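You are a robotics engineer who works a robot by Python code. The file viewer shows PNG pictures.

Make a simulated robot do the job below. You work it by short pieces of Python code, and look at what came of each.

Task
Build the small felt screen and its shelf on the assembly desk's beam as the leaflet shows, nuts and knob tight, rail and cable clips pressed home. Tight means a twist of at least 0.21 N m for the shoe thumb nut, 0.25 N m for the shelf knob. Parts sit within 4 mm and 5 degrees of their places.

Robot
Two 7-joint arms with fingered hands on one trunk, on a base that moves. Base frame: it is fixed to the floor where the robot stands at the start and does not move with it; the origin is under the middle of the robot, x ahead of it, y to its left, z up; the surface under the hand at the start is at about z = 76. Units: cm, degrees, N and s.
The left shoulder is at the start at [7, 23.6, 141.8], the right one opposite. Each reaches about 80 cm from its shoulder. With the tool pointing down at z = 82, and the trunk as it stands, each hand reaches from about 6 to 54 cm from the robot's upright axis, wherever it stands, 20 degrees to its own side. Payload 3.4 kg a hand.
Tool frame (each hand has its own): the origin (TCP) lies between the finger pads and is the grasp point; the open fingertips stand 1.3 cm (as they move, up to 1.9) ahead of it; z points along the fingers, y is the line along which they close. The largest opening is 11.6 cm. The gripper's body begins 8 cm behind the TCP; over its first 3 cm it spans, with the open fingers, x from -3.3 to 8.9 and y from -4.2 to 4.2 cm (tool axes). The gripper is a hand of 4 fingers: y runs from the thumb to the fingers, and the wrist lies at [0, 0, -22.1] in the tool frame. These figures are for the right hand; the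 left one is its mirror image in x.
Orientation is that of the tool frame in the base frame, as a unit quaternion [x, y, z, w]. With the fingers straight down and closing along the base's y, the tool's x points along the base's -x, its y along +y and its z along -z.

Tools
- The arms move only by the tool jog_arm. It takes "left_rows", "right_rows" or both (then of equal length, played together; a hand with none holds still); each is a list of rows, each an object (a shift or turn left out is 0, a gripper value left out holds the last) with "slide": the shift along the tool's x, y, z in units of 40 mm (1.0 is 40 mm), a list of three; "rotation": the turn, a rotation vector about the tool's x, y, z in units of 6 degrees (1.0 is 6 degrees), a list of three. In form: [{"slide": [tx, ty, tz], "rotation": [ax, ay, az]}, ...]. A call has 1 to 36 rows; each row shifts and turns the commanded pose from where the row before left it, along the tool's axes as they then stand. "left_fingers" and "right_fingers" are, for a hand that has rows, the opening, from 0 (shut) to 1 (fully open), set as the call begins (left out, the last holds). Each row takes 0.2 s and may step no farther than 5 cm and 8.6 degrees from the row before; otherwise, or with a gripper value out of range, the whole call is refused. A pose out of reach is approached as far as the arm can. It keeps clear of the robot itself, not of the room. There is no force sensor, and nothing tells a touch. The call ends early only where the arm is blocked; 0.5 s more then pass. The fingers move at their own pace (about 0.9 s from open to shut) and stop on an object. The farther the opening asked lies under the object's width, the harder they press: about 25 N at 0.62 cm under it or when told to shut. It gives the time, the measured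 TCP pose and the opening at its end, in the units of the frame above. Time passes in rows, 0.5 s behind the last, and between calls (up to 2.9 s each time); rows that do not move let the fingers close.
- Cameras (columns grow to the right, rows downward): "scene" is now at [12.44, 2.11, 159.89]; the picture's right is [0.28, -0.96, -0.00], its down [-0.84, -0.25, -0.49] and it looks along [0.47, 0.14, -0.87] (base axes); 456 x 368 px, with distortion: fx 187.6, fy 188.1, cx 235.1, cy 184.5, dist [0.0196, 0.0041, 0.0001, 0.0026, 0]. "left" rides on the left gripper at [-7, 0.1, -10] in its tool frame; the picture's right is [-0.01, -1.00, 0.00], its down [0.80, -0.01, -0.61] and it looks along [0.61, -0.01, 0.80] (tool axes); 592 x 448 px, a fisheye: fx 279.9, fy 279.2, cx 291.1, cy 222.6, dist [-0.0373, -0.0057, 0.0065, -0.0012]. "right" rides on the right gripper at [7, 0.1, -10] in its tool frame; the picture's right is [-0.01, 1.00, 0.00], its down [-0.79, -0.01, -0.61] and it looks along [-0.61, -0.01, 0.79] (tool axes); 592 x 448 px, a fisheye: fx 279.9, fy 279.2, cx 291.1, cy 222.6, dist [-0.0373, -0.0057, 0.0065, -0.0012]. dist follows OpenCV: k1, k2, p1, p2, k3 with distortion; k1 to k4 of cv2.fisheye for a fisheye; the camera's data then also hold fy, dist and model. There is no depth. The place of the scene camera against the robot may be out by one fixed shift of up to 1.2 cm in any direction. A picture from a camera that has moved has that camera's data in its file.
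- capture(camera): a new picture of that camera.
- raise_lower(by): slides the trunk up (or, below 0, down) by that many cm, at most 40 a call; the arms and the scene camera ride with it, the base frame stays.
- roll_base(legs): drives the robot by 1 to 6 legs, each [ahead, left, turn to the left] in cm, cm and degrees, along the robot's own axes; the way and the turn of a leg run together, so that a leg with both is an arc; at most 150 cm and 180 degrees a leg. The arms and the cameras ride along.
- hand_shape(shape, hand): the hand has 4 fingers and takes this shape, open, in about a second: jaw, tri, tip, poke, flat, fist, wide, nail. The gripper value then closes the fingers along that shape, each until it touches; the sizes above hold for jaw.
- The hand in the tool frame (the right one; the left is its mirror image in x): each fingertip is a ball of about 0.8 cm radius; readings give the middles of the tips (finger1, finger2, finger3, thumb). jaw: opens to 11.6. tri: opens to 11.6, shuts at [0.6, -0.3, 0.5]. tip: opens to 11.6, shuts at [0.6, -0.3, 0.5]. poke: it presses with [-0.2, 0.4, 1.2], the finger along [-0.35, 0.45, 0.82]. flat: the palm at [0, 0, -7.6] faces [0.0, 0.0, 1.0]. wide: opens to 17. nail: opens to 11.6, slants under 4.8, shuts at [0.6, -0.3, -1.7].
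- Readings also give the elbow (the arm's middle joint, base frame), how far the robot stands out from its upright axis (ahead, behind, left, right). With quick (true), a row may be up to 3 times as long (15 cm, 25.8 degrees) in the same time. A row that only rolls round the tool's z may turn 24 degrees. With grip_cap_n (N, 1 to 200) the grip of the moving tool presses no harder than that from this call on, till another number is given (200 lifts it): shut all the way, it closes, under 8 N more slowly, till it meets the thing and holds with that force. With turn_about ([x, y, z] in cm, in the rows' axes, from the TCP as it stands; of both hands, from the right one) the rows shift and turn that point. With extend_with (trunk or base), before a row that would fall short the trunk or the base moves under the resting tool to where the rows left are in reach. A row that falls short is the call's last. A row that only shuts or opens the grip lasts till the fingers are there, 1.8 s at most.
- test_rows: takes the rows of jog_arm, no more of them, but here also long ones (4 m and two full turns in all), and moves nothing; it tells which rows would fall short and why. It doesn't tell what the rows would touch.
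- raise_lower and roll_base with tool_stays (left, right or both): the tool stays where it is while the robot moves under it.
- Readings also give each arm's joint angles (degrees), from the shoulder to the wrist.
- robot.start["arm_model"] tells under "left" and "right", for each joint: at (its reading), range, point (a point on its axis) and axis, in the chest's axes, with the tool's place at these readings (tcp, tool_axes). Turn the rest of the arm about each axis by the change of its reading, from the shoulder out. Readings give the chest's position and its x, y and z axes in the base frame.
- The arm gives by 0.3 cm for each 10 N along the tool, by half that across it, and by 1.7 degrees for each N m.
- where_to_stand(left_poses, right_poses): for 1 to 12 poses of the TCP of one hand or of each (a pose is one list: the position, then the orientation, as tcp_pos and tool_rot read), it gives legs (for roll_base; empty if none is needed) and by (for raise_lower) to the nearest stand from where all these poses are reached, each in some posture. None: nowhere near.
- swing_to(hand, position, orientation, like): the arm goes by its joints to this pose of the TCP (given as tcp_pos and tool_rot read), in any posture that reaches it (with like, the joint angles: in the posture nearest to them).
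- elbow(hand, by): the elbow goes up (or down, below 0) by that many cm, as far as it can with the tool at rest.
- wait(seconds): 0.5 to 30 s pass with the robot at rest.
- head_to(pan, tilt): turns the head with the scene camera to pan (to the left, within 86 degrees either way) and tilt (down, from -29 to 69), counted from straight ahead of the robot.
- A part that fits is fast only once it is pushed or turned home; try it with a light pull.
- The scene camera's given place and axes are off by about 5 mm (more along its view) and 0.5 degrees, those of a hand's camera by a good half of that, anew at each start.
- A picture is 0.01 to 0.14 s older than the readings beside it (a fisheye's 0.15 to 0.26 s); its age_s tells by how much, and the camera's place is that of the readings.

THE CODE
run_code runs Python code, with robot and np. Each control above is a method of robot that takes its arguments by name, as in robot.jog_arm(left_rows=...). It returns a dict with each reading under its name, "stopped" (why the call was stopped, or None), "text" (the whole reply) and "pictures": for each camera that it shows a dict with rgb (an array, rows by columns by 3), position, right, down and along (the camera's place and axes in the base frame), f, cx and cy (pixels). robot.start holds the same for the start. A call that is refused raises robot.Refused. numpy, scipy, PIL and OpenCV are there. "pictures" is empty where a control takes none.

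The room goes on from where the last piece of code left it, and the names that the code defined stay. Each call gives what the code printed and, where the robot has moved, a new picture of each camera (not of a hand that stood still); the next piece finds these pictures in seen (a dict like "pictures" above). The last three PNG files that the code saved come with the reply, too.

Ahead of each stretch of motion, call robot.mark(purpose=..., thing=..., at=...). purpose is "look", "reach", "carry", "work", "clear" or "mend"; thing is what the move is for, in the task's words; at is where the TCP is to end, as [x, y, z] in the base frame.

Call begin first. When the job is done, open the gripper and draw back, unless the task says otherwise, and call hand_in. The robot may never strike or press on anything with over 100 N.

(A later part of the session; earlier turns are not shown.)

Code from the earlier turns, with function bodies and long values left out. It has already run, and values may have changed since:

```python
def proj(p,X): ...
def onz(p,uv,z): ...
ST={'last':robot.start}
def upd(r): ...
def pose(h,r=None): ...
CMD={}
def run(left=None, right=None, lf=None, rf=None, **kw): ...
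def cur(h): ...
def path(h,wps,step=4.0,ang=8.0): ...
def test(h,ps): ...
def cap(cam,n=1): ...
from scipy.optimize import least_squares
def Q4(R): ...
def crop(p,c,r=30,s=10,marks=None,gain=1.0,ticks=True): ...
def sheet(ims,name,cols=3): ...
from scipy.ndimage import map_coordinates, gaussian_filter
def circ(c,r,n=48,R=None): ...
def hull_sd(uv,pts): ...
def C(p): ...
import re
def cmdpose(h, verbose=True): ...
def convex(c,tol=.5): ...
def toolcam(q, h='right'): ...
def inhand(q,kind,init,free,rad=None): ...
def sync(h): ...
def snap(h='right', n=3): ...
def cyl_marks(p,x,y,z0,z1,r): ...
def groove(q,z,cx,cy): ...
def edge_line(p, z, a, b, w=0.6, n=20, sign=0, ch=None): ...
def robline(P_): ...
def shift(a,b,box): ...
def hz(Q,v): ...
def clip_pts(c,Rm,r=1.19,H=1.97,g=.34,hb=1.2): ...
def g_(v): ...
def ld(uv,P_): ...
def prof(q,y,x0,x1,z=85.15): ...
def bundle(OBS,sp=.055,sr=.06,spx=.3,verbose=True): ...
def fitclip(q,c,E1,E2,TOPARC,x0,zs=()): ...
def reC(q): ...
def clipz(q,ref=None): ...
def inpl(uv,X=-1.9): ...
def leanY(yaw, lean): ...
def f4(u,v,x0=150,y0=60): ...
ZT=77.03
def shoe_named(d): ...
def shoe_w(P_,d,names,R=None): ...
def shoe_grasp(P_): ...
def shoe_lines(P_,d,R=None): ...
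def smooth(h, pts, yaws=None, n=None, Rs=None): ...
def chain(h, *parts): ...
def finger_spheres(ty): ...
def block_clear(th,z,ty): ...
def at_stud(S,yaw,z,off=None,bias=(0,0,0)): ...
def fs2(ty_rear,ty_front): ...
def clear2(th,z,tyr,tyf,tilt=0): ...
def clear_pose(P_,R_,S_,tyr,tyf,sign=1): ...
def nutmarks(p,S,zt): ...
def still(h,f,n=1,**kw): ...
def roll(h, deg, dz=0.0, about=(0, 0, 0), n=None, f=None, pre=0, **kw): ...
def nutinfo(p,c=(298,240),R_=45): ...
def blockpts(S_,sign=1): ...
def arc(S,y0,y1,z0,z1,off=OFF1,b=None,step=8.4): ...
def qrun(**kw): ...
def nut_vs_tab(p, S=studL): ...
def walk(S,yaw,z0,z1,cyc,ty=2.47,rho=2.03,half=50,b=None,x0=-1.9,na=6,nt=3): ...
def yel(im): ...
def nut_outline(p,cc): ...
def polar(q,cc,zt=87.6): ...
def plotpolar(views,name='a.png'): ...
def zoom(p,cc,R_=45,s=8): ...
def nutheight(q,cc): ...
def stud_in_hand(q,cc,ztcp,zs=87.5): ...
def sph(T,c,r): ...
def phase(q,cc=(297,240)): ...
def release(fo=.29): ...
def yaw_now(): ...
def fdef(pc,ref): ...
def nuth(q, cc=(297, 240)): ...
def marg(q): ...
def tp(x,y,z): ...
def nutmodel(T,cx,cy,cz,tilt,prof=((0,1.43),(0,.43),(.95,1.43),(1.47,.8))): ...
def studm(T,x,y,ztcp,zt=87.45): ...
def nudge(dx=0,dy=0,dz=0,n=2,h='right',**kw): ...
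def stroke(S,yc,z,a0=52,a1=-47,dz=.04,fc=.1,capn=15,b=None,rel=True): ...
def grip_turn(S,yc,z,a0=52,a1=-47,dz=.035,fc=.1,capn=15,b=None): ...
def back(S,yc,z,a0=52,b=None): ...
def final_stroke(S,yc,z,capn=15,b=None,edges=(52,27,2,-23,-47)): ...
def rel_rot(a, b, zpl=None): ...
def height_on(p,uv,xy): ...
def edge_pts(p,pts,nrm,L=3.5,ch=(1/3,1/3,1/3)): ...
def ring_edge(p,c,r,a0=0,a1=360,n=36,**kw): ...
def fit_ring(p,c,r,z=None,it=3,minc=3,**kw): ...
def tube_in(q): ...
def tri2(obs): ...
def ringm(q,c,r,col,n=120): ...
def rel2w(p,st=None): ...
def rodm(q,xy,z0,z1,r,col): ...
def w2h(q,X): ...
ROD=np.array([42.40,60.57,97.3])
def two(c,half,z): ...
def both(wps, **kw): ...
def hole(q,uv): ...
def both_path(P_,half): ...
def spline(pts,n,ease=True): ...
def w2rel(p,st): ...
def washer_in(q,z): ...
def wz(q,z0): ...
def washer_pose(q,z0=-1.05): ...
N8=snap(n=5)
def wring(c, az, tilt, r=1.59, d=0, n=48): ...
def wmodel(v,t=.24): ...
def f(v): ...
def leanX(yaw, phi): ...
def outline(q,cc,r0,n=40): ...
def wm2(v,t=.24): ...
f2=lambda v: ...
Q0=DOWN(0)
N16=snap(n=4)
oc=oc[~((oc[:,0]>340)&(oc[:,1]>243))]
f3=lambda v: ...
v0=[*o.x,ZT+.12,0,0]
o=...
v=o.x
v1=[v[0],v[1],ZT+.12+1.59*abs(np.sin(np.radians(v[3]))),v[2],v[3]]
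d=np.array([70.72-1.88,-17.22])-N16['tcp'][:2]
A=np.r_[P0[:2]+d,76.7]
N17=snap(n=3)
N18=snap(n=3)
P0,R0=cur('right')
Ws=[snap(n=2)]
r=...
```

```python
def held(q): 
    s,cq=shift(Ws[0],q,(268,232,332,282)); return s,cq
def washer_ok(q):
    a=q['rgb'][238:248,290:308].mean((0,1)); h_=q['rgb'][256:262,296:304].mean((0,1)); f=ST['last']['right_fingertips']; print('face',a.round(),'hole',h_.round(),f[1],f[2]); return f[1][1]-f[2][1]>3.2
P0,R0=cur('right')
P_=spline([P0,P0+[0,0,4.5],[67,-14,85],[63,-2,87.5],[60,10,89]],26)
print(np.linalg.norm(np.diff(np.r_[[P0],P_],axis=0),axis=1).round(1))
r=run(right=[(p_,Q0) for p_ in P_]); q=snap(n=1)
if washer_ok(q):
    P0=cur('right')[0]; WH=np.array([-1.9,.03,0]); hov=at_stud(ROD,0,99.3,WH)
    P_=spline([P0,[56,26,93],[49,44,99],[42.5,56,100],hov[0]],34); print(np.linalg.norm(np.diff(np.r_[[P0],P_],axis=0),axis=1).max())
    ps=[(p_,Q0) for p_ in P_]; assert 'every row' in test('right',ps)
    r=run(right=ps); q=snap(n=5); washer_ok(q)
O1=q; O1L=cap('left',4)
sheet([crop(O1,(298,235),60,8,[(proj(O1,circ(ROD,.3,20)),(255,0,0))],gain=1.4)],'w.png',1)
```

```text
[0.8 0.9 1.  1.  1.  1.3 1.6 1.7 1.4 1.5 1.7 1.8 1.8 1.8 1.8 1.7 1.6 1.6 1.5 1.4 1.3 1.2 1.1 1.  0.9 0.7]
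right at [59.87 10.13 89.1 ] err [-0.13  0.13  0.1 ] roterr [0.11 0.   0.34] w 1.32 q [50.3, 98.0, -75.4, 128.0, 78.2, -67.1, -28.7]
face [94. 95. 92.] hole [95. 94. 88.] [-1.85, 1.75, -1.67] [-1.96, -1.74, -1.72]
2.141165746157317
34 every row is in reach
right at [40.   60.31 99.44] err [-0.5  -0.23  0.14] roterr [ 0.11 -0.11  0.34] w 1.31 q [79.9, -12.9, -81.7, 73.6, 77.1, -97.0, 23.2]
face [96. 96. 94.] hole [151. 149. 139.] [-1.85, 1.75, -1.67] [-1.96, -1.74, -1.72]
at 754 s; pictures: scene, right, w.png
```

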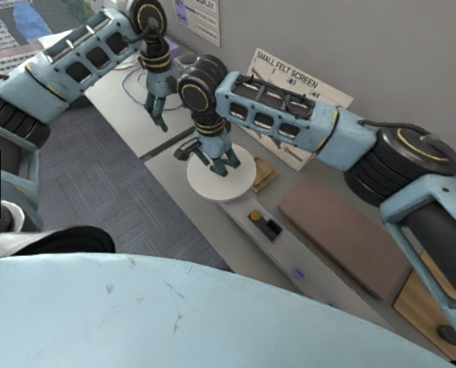

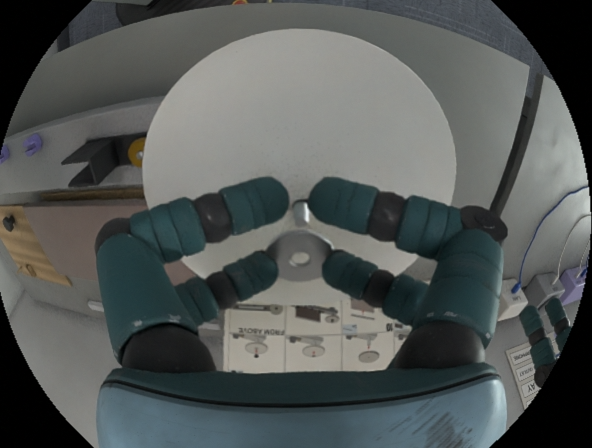

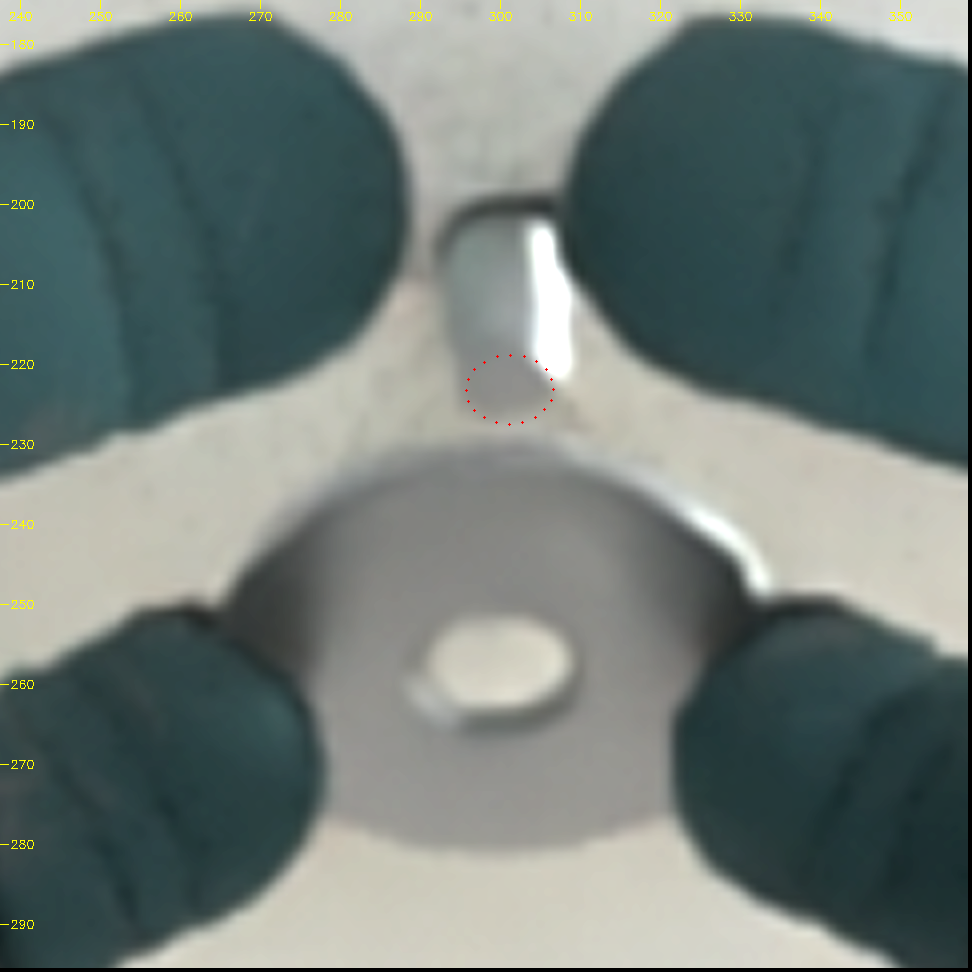

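```python
def wash_rear(q,z0):
    T=toolcam(q['raw']); c=np.array([1.9,0,-z0])
    E=np.r_[ring_edge(T,c-[0,0,.2],1.59,135,225,n=20,L=4),]; F_=ring_edge(T,c,1.59,-32,32,n=14,L=4)
    X=np.r_[onz(T,E[:,:2],-z0-.2)[:,:2],onz(T,F_[:,:2],-z0)[:,:2]]; o=least_squares(lambda v:np.hypot(*(X-v[:2]).T)-v[2],[*c[:2],1.59],loss='soft_l1',f_scale=.02)
    return np.array([-o.x[0],o.x[1]]).round(2),o.x[2].round(3)
for q in (N18,Ws[0],O1): print(wash_rear(q,-1.3),wash_rear(q,-1.15))
T=toolcam(O1['raw']); print(O1['tcp'])
for z_ in (-1.3,-1.2,-1.1): X=onz(T,(299.8,259),-z_); print(z_,-X[0],X[1])
Xr=onz(T,(301.2,223.3),97.3-O1['tcp'][2]); Xr=np.array([-Xr[0],Xr[1],0]); print('rod in hand',Xr)
X=onz(T,(299.8,259),1.2); Xw=np.array([-X[0],X[1],0])
P0,R0=cur('right'); Pt=P0+R0.apply(Xr-Xw); Pt[2]=96.75-(O1['tcp'][2]-P0[2]); print(P0,Pt)
robot.mark(purpose='carry',thing='washer',at=[Pt[0],Pt[1],95])
r=run(right=path('right',[(Pt+[0,0,.6],R0,.7),(Pt,R0,.3)]))
O2=snap(n=5); O2L=cap('left',4); T=toolcam(O2['raw']); print(O2['tcp'])
sheet([crop(O2,(299,255),35,12,[(proj(T,circ([-Xw[0],Xw[1],97.3-O2['tcp'][2]],.3,20)),(255,0,0))],gain=1.4),crop(O2L,(292,320),42,10,gain=1.4)],'w.png',2)
```

```text
(array([-1.8,  0. ]), np.float64(1.516)) (array([-1.95,  0.03]), np.float64(1.546))
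(array([-1.72, -0.02]), np.float64(1.496)) (array([-1.87,  0.02]), np.float64(1.524))
(array([-1.71, -0.04]), np.float64(1.481)) (array([-1.84, -0.02]), np.float64(1.491))
[40.01 60.34 99.49]
-1.3 -1.6591442238122598 0.045534720009597934
-1.2 -1.7588068729008155 0.048488700833659
-1.1 -1.8584695219893712 0.05144268165771995
rod in hand [-2.38  0.2   0.  ]
[40.5  60.54 99.3 ] [41.12 60.7  96.56]
right at [40.59 60.38 96.88] err [-0.53 -0.32  0.32] roterr [ 0.11 -0.11  0.34] w 1.31 q [77.4, -12.6, -83.8, 72.0, 75.2, -94.4, 21.6]
[40.59 60.4  96.84]
at 756 s; pictures: scene, right, w.png
```

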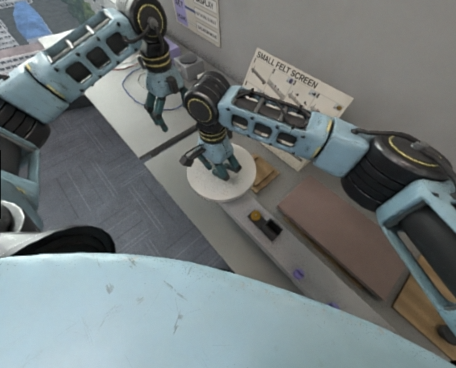

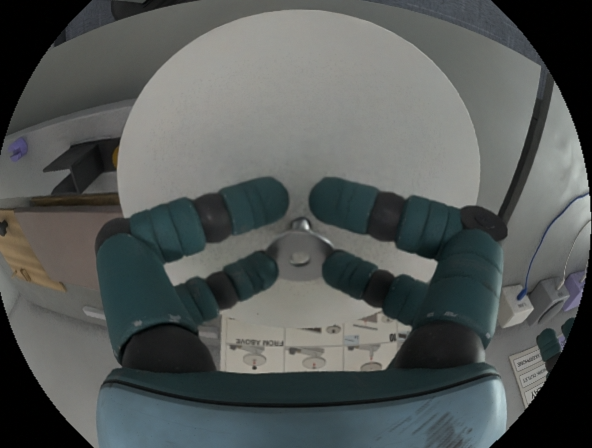

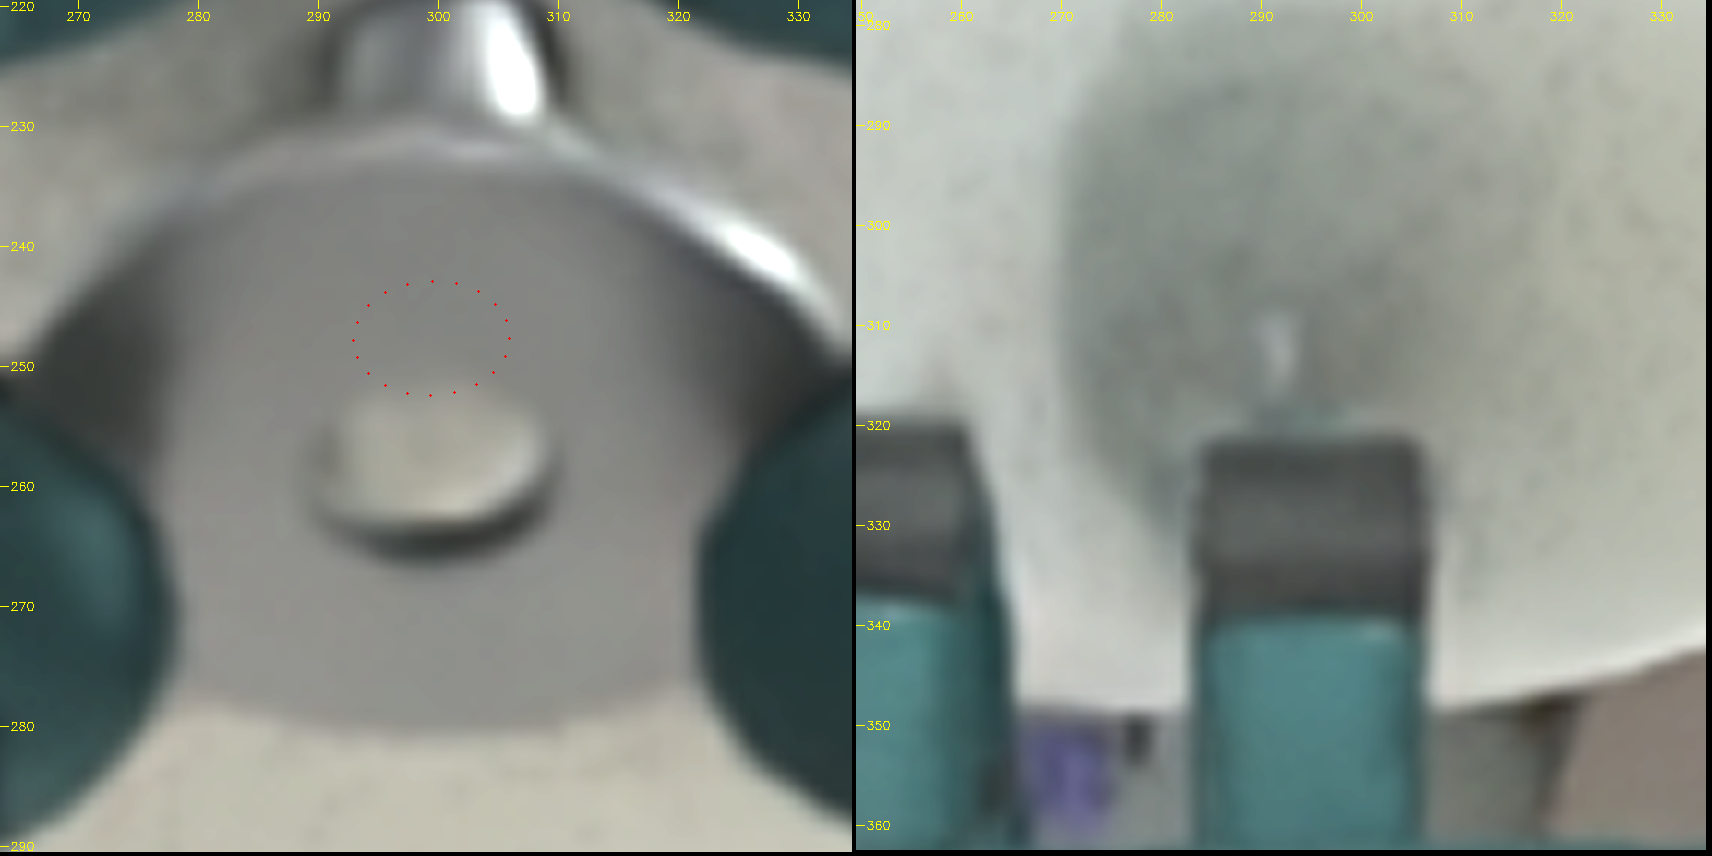

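```python
r=nudge(0,.06,.4,1)
O3=snap(n=6); T=toolcam(O3['raw']); print(O3['tcp'])
sheet([crop(O3,(299,250),35,12,gain=1.6),crop(O3,(299,250),35,12,[(proj(T,circ([-Xw[0],Xw[1],97.3-O3['tcp'][2]],.3,20)),(255,0,0)),(proj(T,circ([-Xw[0],Xw[1],1.2],.44,20)),(0,255,0)),(proj(T,circ([-Xw[0],Xw[1],95.45-O3['tcp'][2]],.4,20)),(0,0,255))],gain=1.6)],'w.png',2)
```

```text
right at [40.48 60.38 96.6 ] err [-0.64 -0.38  0.44] roterr [ 0.11 -0.11  0.34] w 1.32 q [77.1, -12.8, -84.1, 71.6, 75.0, -94.1, 21.5]
[40.62 60.5  96.55]
at 756 s; pictures: scene, w.png
```

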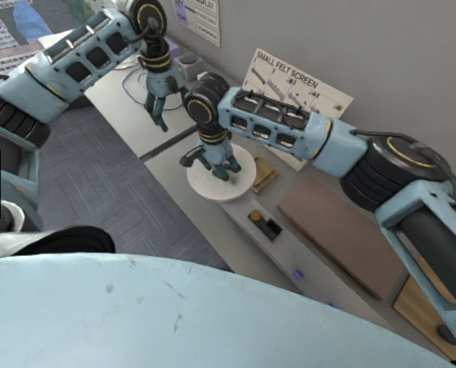

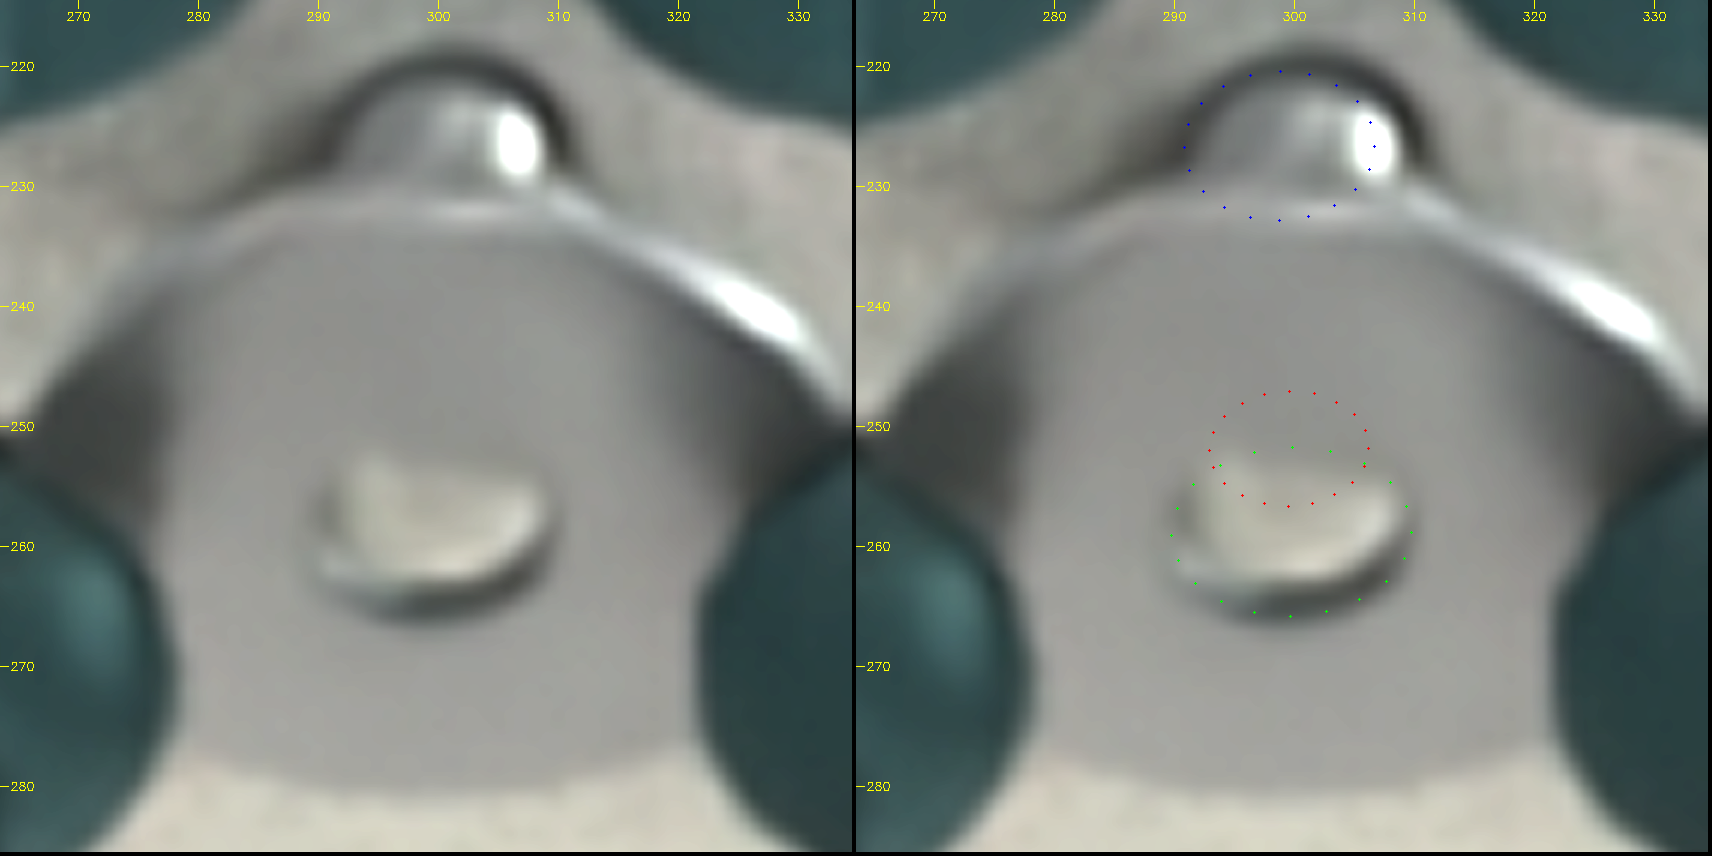

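```python
print('shelf',[ (z_,fit_ring(q,[*ROD[:2],z_],10.07,a0=a0,a1=a1,L=6)[1].round(3)) for q,a0,a1 in ((N8,70,290),(O1,70,290),(O3,80,280)) for z_ in (95.45,95.7)])
def vprof(q,u,v0,v1): 
    g=q['rgb'].astype(float).mean(2); t=np.arange(v0,v1,.5); return t,np.mean([map_coordinates(g,[t,0*t+u+k],order=3) for k in (-1,0,1)],0)
for nm,q,u,v0,v1 in (('N8',N8,300.8,119,148),('O1',O1,301,196,231),('O3',O3,300.6,215,226),('O3h',O3,301,248,268),('O2h',O2,301,248,268)):
    t,v=vprof(q,u,v0,v1); print(nm,' '.join('%.1f:%d'%a for a in zip(t,v)))
for nm,q in (('N8',N8),('O1',O1),('O3',O3)):
    print(nm,q['tcp'],'foot',[proj(q,[ROD[0]-.4,ROD[1],z_]).round(1) for z_ in (95.45,95.7)],'top far',proj(q,ROD+[.3,0,0]).round(1))
```

```text
shelf [(95.45, np.float64(10.205)), (95.7, np.float64(10.05)), (95.45, np.float64(10.25)), (95.7, np.float64(10.065)), (95.45, np.float64(10.173)), (95.7, np.float64(9.944))]
N8 119.0:136 119.5:136 120.0:136 120.5:135 121.0:131 121.5:122 122.0:106 122.5:81 123.0:56 123.5:44 124.0:48 124.5:68 125.0:92 125.5:107 126.0:115 126.5:119 127.0:120 127.5:118 128.0:117 128.5:117 129.0:118 129.5:119 130.0:119 130.5:119 131.0:120 131.5:120 132.0:120 132.5:119 133.0:118 133.5:115 134.0:109 134.5:102 135.0:93 135.5:86 136.0:81 136.5:78 137.0:78 137.5:77 138.0:78 138.5:78 139.0:78 139.5:79 140.0:79 140.5:79 141.0:79 141.5:79 142.0:80 142.5:81 143.0:85 143.5:89 144.0:96 144.5:104 145.0:113 145.5:123 146.0:130 146.5:134 147.0:136 147.5:137
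O1 196.0:115 196.5:113 197.0:112 197.5:111 198.0:107 198.5:93 199.0:75 199.5:61 200.0:52 200.5:49 201.0:53 201.5:62 202.0:72 202.5:79 203.0:83 203.5:87 204.0:89 204.5:92 205.0:94 205.5:96 206.0:97 206.5:99 207.0:100 207.5:102 208.0:103 208.5:104 209.0:106 209.5:107 210.0:107 210.5:108 211.0:109 211.5:109 212.0:110 212.5:111 213.0:113 213.5:113 214.0:113 214.5:112 215.0:112 215.5:110 216.0:109 216.5:107 217.0:105 217.5:103 218.0:102 218.5:101 219.0:100 219.5:100 220.0:100 220.5:100 221.0:101 221.5:101 222.0:101 222.5:101 223.0:101 223.5:101 224.0:102 224.5:102 225.0:103 225.5:106 226.0:109 226.5:112 227.0:117 227.5:123 228.0:126 228.5:124 229.0:118 229.5:112 230.0:107 230.5:101
O3 215.0:92 215.5:91 216.0:90 216.5:90 217.0:88 217.5:82 218.0:74 218.5:65 219.0:57 219.5:49 220.0:46 220.5:49 221.0:57 221.5:67 222.0:76 222.5:85 223.0:93 223.5:99 224.0:103 224.5:104 225.0:102 225.5:101
O3h 248.0:90 248.5:90 249.0:90 249.5:90 250.0:90 250.5:90 251.0:90 251.5:90 252.0:90 252.5:91 253.0:93 253.5:96 254.0:99 254.5:102 255.0:104 255.5:105 256.0:106 256.5:107 257.0:108 257.5:109 258.0:111 258.5:112 259.0:114 259.5:116 260.0:119 260.5:122 261.0:126 261.5:128 262.0:121 262.5:103 263.0:81 263.5:64 264.0:54 264.5:49 265.0:50 265.5:54 266.0:62 266.5:73 267.0:83 267.5:89
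O2h 248.0:94 248.5:94 249.0:95 249.5:96 250.0:97 250.5:98 251.0:100 251.5:103 252.0:106 252.5:108 253.0:110 253.5:111 254.0:113 254.5:114 255.0:115 255.5:116 256.0:116 256.5:116 257.0:116 257.5:117 258.0:118 258.5:120 259.0:121 259.5:124 260.0:126 260.5:129 261.0:132 261.5:133 262.0:125 262.5:103 263.0:78 263.5:58 264.0:46 264.5:41 265.0:42 265.5:48 266.0:59 266.5:72 267.0:84 267.5:91
N8 [ 43.9   60.33 101.97] foot [array([299.6, 124. ]), array([299.7, 125.2])] top far [300.6 145.3]
O1 [40.01 60.34 99.49] foot [array([300.4, 198.9]), array([300.5, 201.2])] top far [301.2 227.5]
O3 [40.62 60.5  96.55] foot [array([298.9, 220.7]), array([299. , 223.8])] top far [299.7 257. ]
at 756 s; pictures: none, as the robot has not moved
```

```python
import inspect
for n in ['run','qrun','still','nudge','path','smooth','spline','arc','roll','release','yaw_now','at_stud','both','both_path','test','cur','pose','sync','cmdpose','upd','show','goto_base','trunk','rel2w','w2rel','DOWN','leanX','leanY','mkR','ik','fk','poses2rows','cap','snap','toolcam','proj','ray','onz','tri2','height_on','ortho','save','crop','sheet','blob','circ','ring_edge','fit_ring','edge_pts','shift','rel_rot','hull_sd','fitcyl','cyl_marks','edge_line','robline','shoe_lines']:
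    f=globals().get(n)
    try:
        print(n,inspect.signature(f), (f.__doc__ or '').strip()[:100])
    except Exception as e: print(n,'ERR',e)
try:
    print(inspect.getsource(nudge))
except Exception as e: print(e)
print(CMD['right'][0], pose('right')[0])
```

```text
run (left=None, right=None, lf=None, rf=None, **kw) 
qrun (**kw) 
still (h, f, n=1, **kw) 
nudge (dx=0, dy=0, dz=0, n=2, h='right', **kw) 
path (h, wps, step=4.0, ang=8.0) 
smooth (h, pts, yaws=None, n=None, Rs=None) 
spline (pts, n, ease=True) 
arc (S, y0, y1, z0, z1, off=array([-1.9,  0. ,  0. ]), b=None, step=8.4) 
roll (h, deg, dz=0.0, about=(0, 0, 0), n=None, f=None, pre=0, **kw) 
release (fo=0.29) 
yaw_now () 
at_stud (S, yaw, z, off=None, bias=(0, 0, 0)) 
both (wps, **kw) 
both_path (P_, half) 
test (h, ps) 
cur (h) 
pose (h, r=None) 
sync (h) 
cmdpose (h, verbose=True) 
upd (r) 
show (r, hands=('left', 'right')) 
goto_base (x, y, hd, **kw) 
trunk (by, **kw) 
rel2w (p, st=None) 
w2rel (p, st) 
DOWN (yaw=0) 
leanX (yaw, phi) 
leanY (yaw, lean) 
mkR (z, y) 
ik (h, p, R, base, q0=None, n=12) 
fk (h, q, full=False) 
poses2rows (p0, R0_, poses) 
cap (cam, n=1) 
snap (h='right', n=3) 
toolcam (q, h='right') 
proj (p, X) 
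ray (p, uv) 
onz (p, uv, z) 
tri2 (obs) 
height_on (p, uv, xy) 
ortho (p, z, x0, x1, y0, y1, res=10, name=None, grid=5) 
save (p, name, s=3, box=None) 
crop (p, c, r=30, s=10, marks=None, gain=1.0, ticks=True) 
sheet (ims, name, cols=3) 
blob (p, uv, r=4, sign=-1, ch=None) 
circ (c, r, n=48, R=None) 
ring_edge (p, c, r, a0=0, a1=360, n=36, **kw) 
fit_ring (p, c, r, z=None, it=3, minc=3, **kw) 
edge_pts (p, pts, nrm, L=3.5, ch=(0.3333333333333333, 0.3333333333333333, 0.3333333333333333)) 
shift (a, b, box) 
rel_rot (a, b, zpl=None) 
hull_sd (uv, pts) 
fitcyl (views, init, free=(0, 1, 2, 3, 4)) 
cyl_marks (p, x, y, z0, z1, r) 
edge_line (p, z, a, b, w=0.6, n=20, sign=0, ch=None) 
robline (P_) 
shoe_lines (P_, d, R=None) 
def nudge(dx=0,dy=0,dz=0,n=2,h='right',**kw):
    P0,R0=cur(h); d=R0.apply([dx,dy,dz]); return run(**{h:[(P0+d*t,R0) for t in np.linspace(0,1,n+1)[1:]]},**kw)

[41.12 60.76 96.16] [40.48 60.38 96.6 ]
at 756 s; pictures: none, as the robot has not moved
```

```python
robot.mark(purpose='carry',thing='washer',at=[40.35,60.5,95.0])
r=nudge(0.18,0.09,0.05,n=1)
O4=snap(n=5); print(O4['tcp'])
sheet([crop(O3,(299,255),45,9,gain=1.3),crop(O4,(299,255),45,9,gain=1.3)],'o4.png',2)
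```

```text
right at [40.41 60.61 96.24] err [-0.53 -0.24  0.13] roterr [ 0.11 -0.11  0.34] w 1.31 q [76.9, -13.2, -84.3, 71.3, 74.8, -93.8, 21.5]
[40.48 60.63 96.28]
at 757 s; pictures: scene, o4.png
```

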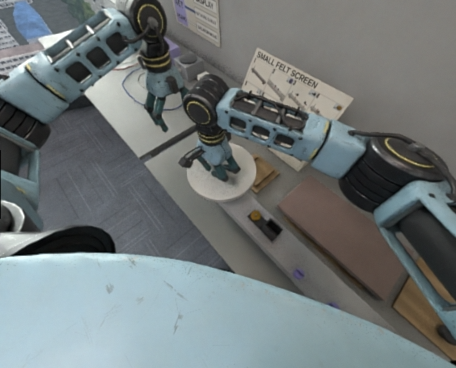

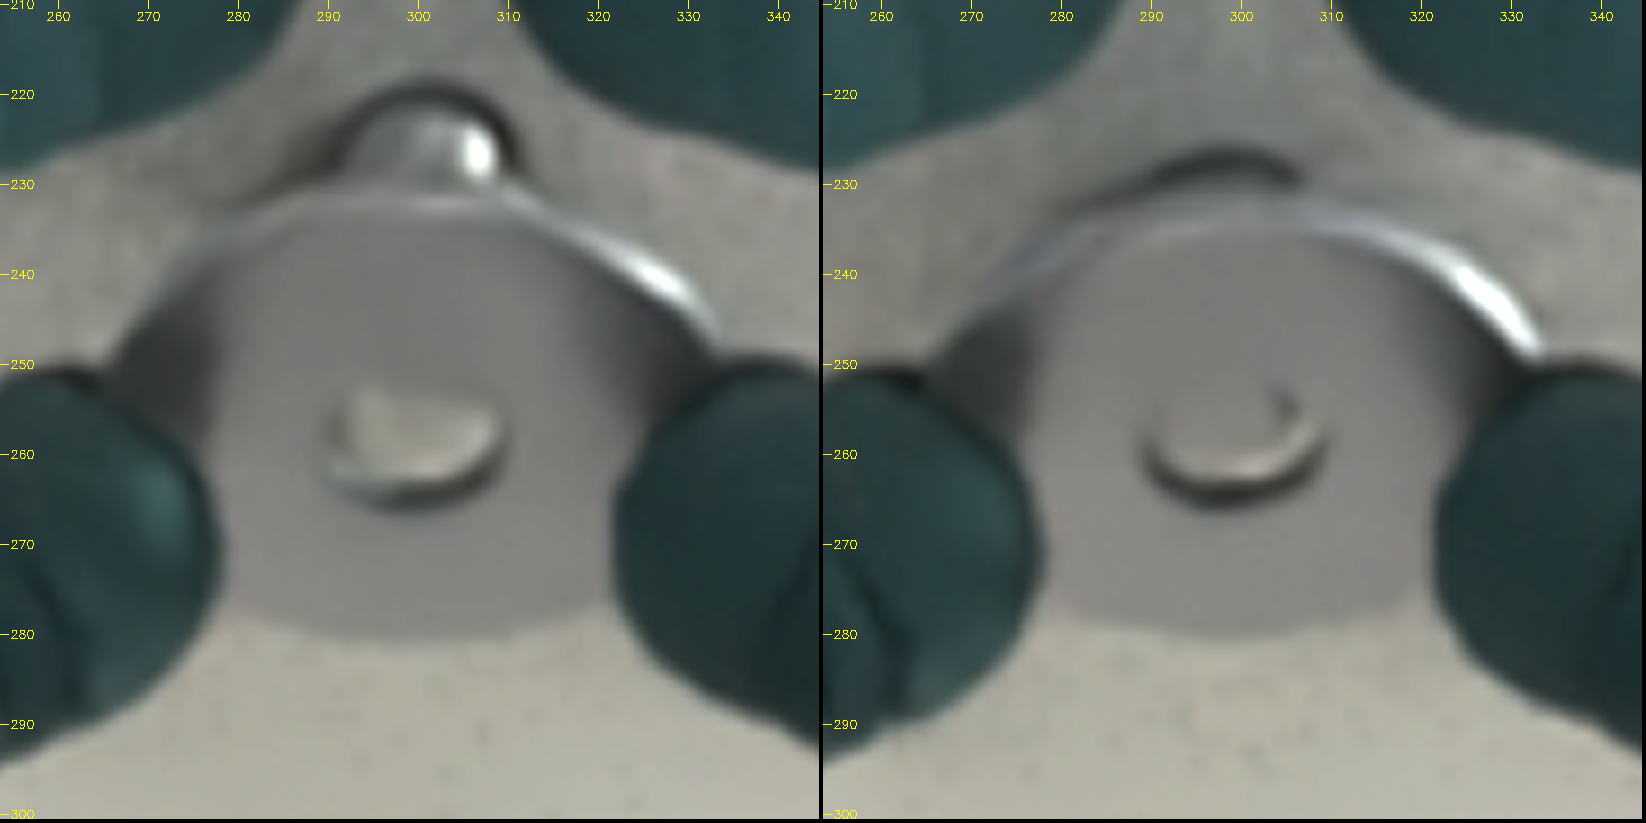

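```python
T=toolcam(O4['raw'])
wc=np.array([1.76,0.05,1.2])
def ov(p,zr,dx=0,dy=0):
    zt=97.3-zr; 
    return [(proj(T,circ(wc,1.59)),(255,0,0)),(proj(T,circ(wc,.44,24)),(255,0,0)),(proj(T,circ(wc-[0,0,.24],.44,24)),(255,128,0)),(proj(T,circ([wc[0]+dx,wc[1]+dy,zt],.3,24)),(0,255,0)),(proj(T,circ([wc[0]+dx,wc[1]+dy,95.7-zr],.4,24)),(0,255,255)),(proj(T,circ([wc[0]+dx,wc[1]+dy,95.7-zr],.5,24)),(0,128,255))]
L4=cap('left',5)
sheet([crop(O4,(299,255),35,12,marks=ov(O4,96.27),gain=1.3),crop(L4,proj(L4,[42.4,60.57,97]),35,12,gain=1.3)],'o4b.png',2)
for k,m in enumerate(ov(O4,96.27)): print(k,m[0].min(0).round(1),m[0].max(0).round(1))
```

```text
0 [263.8 231.2] [335.7 282.2]
1 [289.9 251.8] [309.8 265.9]
2 [289.9 248.1] [309.5 262.1]
3 [293.  251.5] [306.5 261. ]
4 [290.9 227.1] [307.2 239.7]
5 [288.8 225.5] [309.3 241.2]
at 757 s; pictures: o4b.png
```

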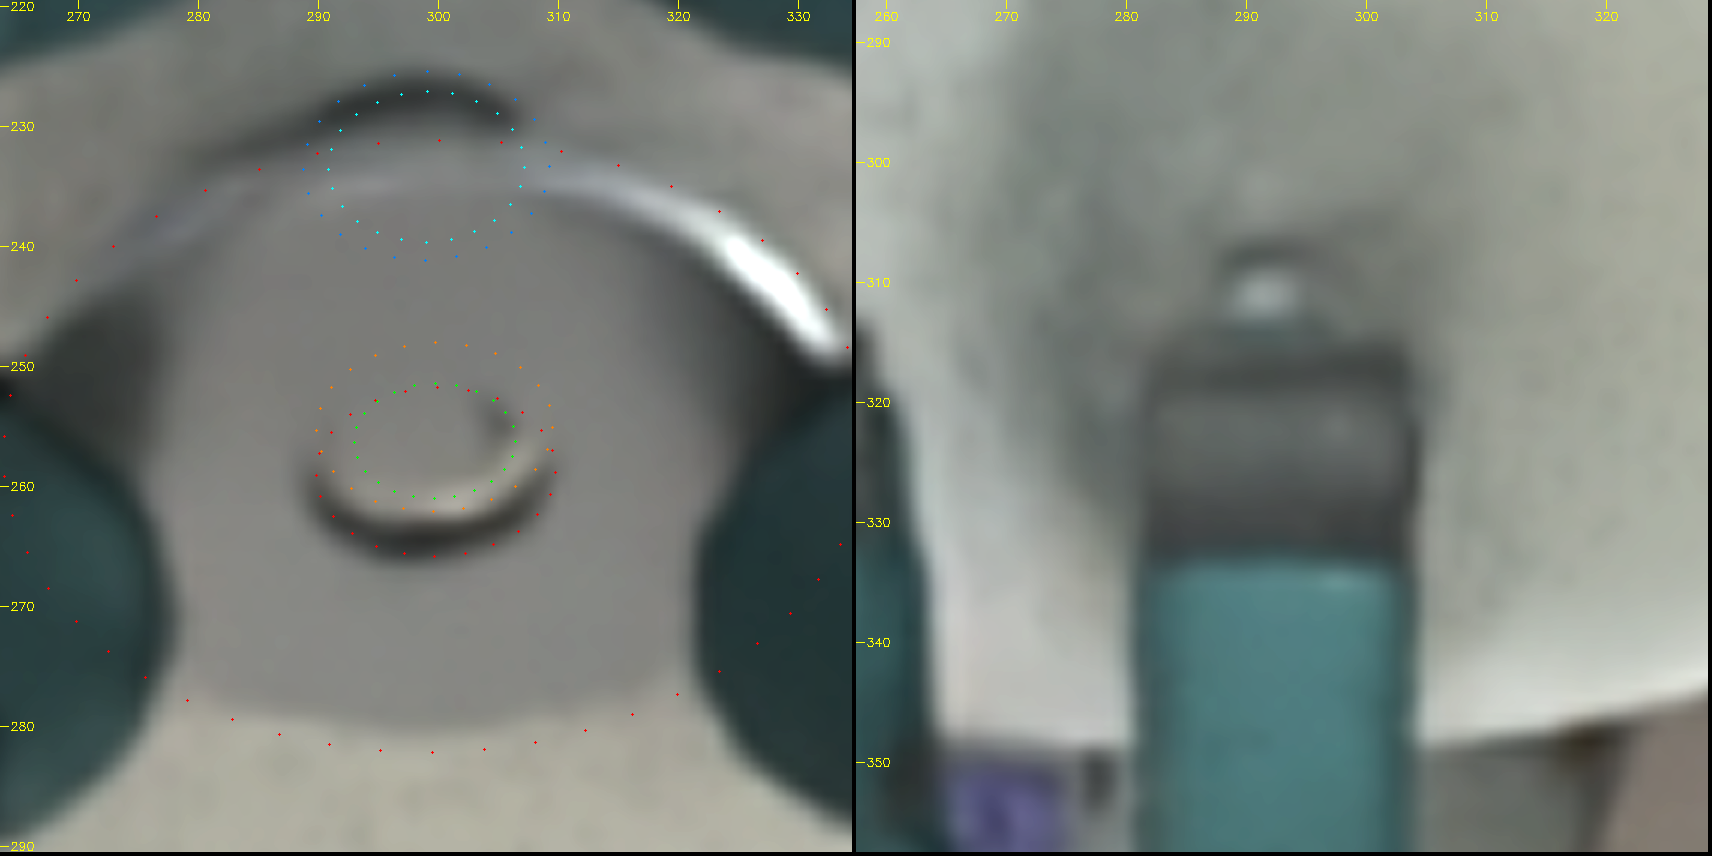

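```python
P0,R0=cur('right')
r=run(right=[(P0+R0.apply([0.05,-0.04,0.03]),R0),(P0+R0.apply([0.05,-0.04,0.2]),R0),(P0+R0.apply([0.05,-0.04,0.4]),R0)])
O5=snap(n=5); print(O5['tcp'])
sheet([crop(O4,(299,255),45,9,gain=1.3),crop(O5,(299,255),45,9,gain=1.3)],'o5.png',2)
```

```text
right at [40.41 60.54 95.99] err [-0.48 -0.27  0.28] roterr [0.11 0.   0.34] w 1.31 q [76.6, -13.0, -84.5, 71.6, 74.6, -93.6, 21.7]
[40.5  60.58 96.05]
at 758 s; pictures: scene, o5.png
```

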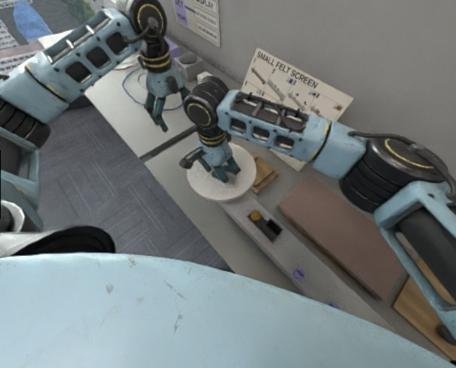

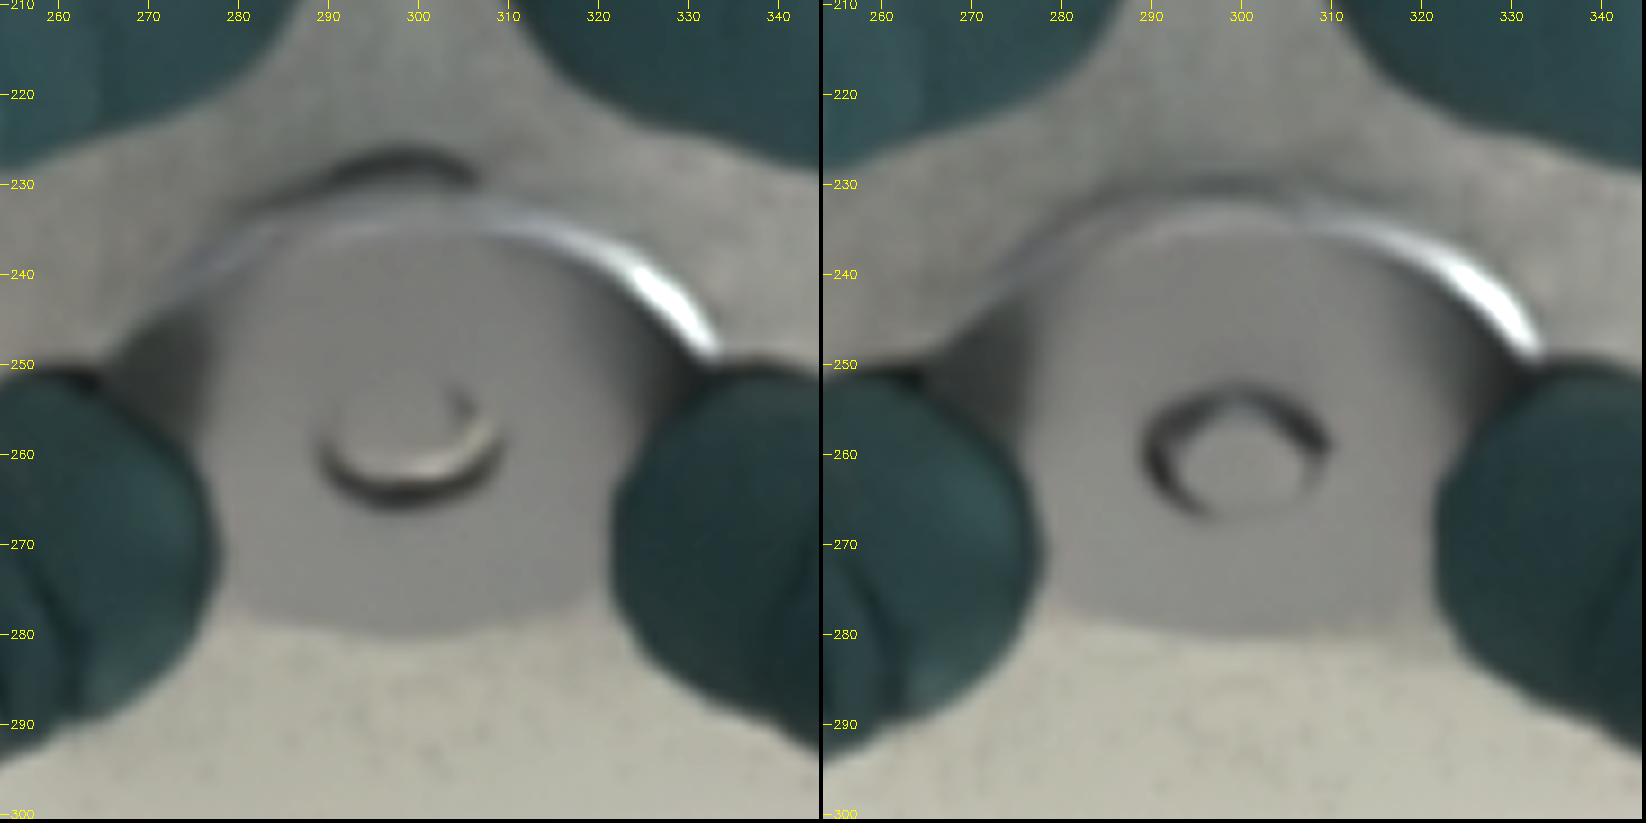

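```python
r=nudge(0,0,0.9,n=3)
O6=snap(n=5); print(O6['tcp'])
sheet([crop(O5,(299,255),60,7,gain=1.3),crop(O6,(299,255),60,7,gain=1.3)],'o6.png',2)
print(r['right_fingertips'])
```

```text
right at [40.4  60.6  95.04] err [-0.49 -0.21  0.23] roterr [ 0.11 -0.11  0.34] w 1.31 q [75.7, -13.2, -85.3, 70.7, 73.9, -92.7, 21.2]
[40.46 60.63 95.12]
[[1.89, 1.11, -1.96], [-1.85, 1.75, -1.67], [-1.96, -1.74, -1.72], [1.89, -1.25, -1.86]]
at 759 s; pictures: scene, right, o6.png
```

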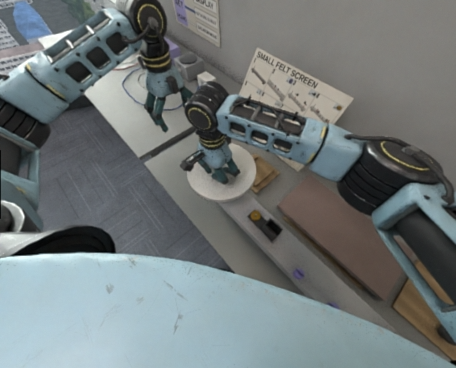

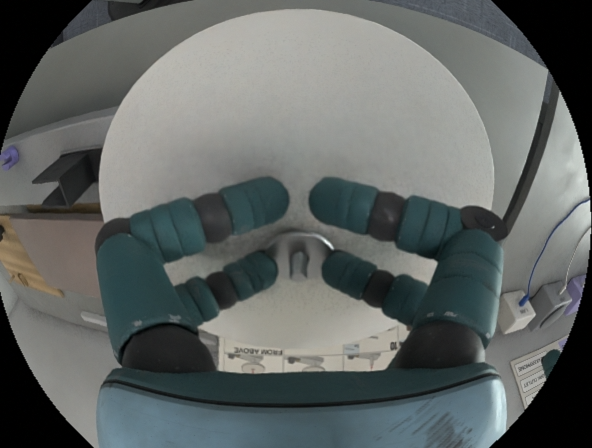

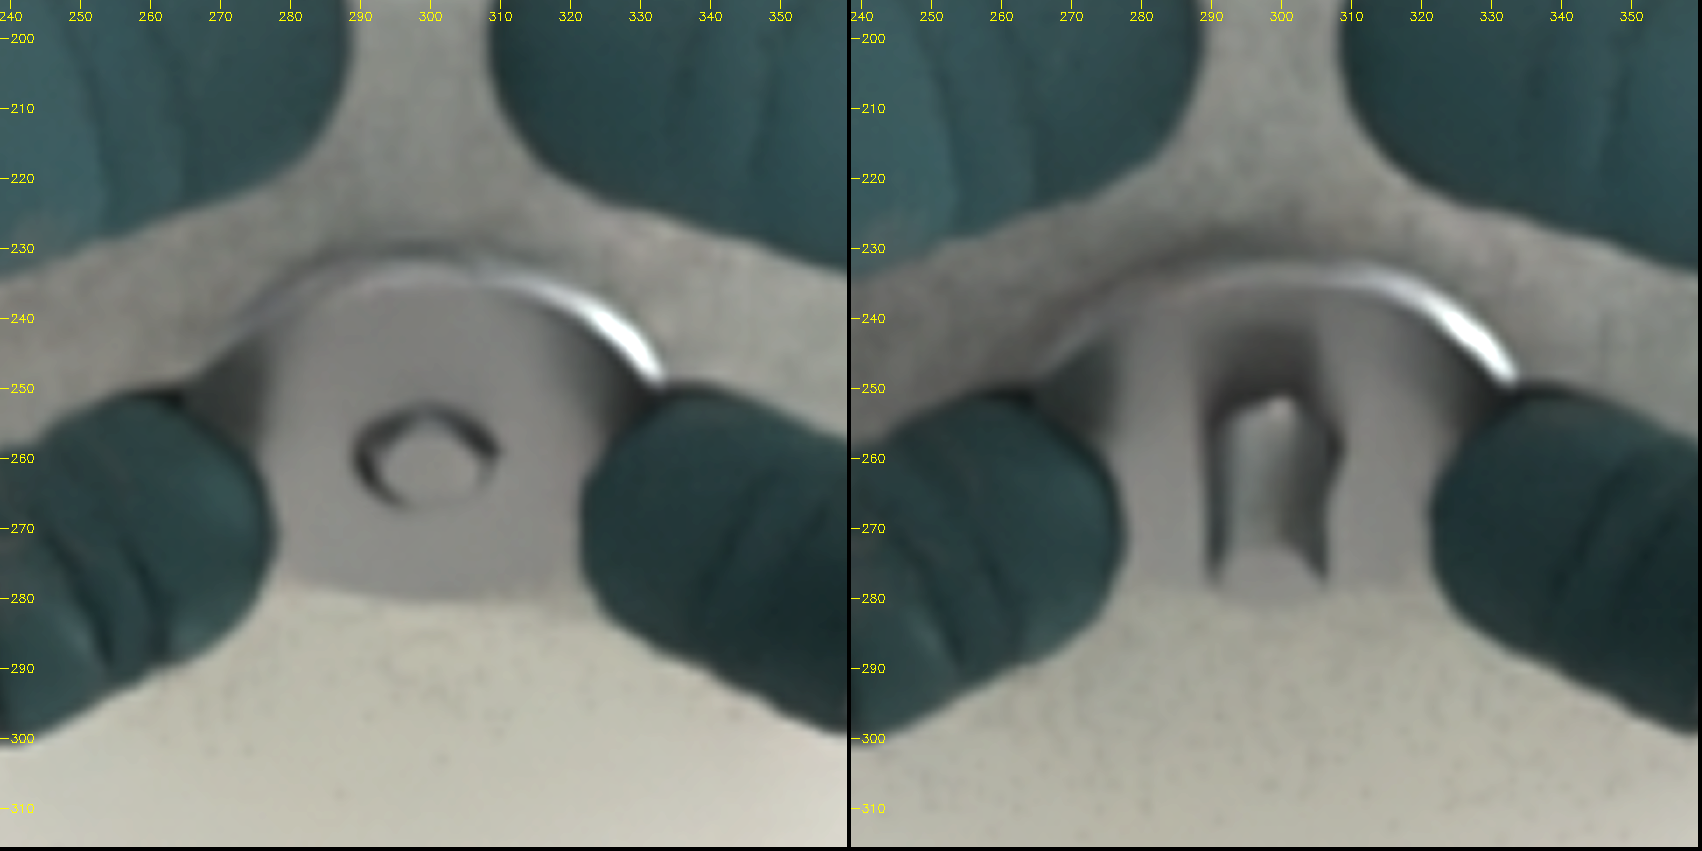

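```python
for f in (0.08,0.2,0.3,0.35,0.4,0.45,0.6):
    t=robot.test_rows(right_rows=[{'slide':[0,0,0]}],right_fingers=f)['text']
    print(f,re.search(r'base frame\): (\[\[.*?\]\])',t).group(1))
print(t)
for n in ['N10','N11','N14','pL2','K1','N8']:
    p=globals().get(n)
    if p is not None: print(n,np.round(p['position'],1),np.round(p['along'],2),p['model'],np.round(proj(p,[56,-5,79.6]),0))
```

```text
0.08 [[38.5, 61.7, 97.0], [42.3, 62.3, 96.7], [42.3, 58.9, 96.7], [38.5, 59.4, 96.9]]
0.2 [[38.5, 61.7, 97.0], [42.3, 62.3, 96.7], [42.3, 58.9, 96.7], [38.5, 59.4, 96.9]]
0.3 [[38.5, 61.7, 97.0], [42.3, 62.3, 96.7], [42.3, 58.9, 96.7], [38.5, 59.4, 96.9]]
0.35 [[38.5, 61.7, 97.0], [42.3, 62.3, 96.7], [42.3, 58.9, 96.7], [38.5, 59.4, 96.9]]
0.4 [[38.5, 61.7, 97.0], [42.3, 62.3, 96.7], [42.3, 58.9, 96.7], [38.5, 59.4, 96.9]]
0.45 [[38.5, 61.7, 97.0], [42.3, 62.3, 96.7], [42.3, 58.9, 96.7], [38.5, 59.4, 96.9]]
0.6 [[38.5, 61.7, 97.0], [42.3, 62.3, 96.7], [42.3, 58.9, 96.7], [38.5, 59.4, 96.9]]
every row is in reach
right fingertips at the last pose, as now bent (base frame): [[38.5, 61.7, 97.0], [42.3, 62.3, 96.7], [42.3, 58.9, 96.7], [38.5, 59.4, 96.9]]
N10 [69.2 -5.7 91.9] [ 0.09 -0.66 -0.74] fisheye [50. 37.]
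N11 [69.  -5.6 88.6] [ 0.09 -0.66 -0.74] fisheye [ 8. 56.]
N14 [69.  -5.5 88.5] [ 0.09 -0.67 -0.74] fisheye [ 7. 57.]
pL2 [36.2 -8.6 97. ] [ 0.31  0.52 -0.79] fisheye [122. 222.]
K1 [ 37.   57.1 117.6] [ 0.61 -0.01 -0.8 ] fisheye [ 30. 191.]
N8 [ 36.9  60.1 111.9] [ 0.61 -0.   -0.79] fisheye [ 11. 206.]
at 759 s; pictures: scene
```

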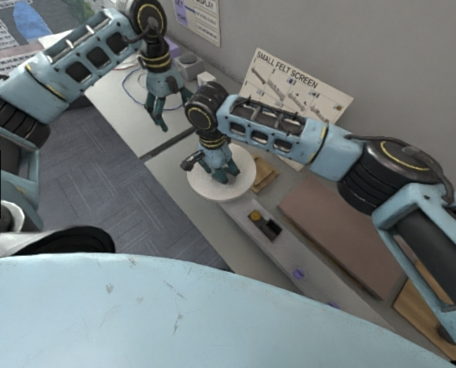

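```python
import linecache
print(nudge.__code__.co_filename)
ks=[k for k in linecache.cache if 'site-packages' not in k and '/lib/python' not in k]
print(len(ks),ks[-5:])
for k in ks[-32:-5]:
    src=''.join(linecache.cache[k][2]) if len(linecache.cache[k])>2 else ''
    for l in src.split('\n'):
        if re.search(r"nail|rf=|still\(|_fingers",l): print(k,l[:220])
```

```text
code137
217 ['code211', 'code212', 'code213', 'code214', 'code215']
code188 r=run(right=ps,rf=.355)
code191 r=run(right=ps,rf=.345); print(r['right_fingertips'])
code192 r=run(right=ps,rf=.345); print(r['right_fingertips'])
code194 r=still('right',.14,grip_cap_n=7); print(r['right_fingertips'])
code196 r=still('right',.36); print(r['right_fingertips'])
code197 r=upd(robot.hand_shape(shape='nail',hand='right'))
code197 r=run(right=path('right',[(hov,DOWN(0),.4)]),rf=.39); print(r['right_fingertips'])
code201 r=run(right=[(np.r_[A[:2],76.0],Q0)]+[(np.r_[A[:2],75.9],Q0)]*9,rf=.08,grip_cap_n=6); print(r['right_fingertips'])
at 759 s; pictures: none, as the robot has not moved
```

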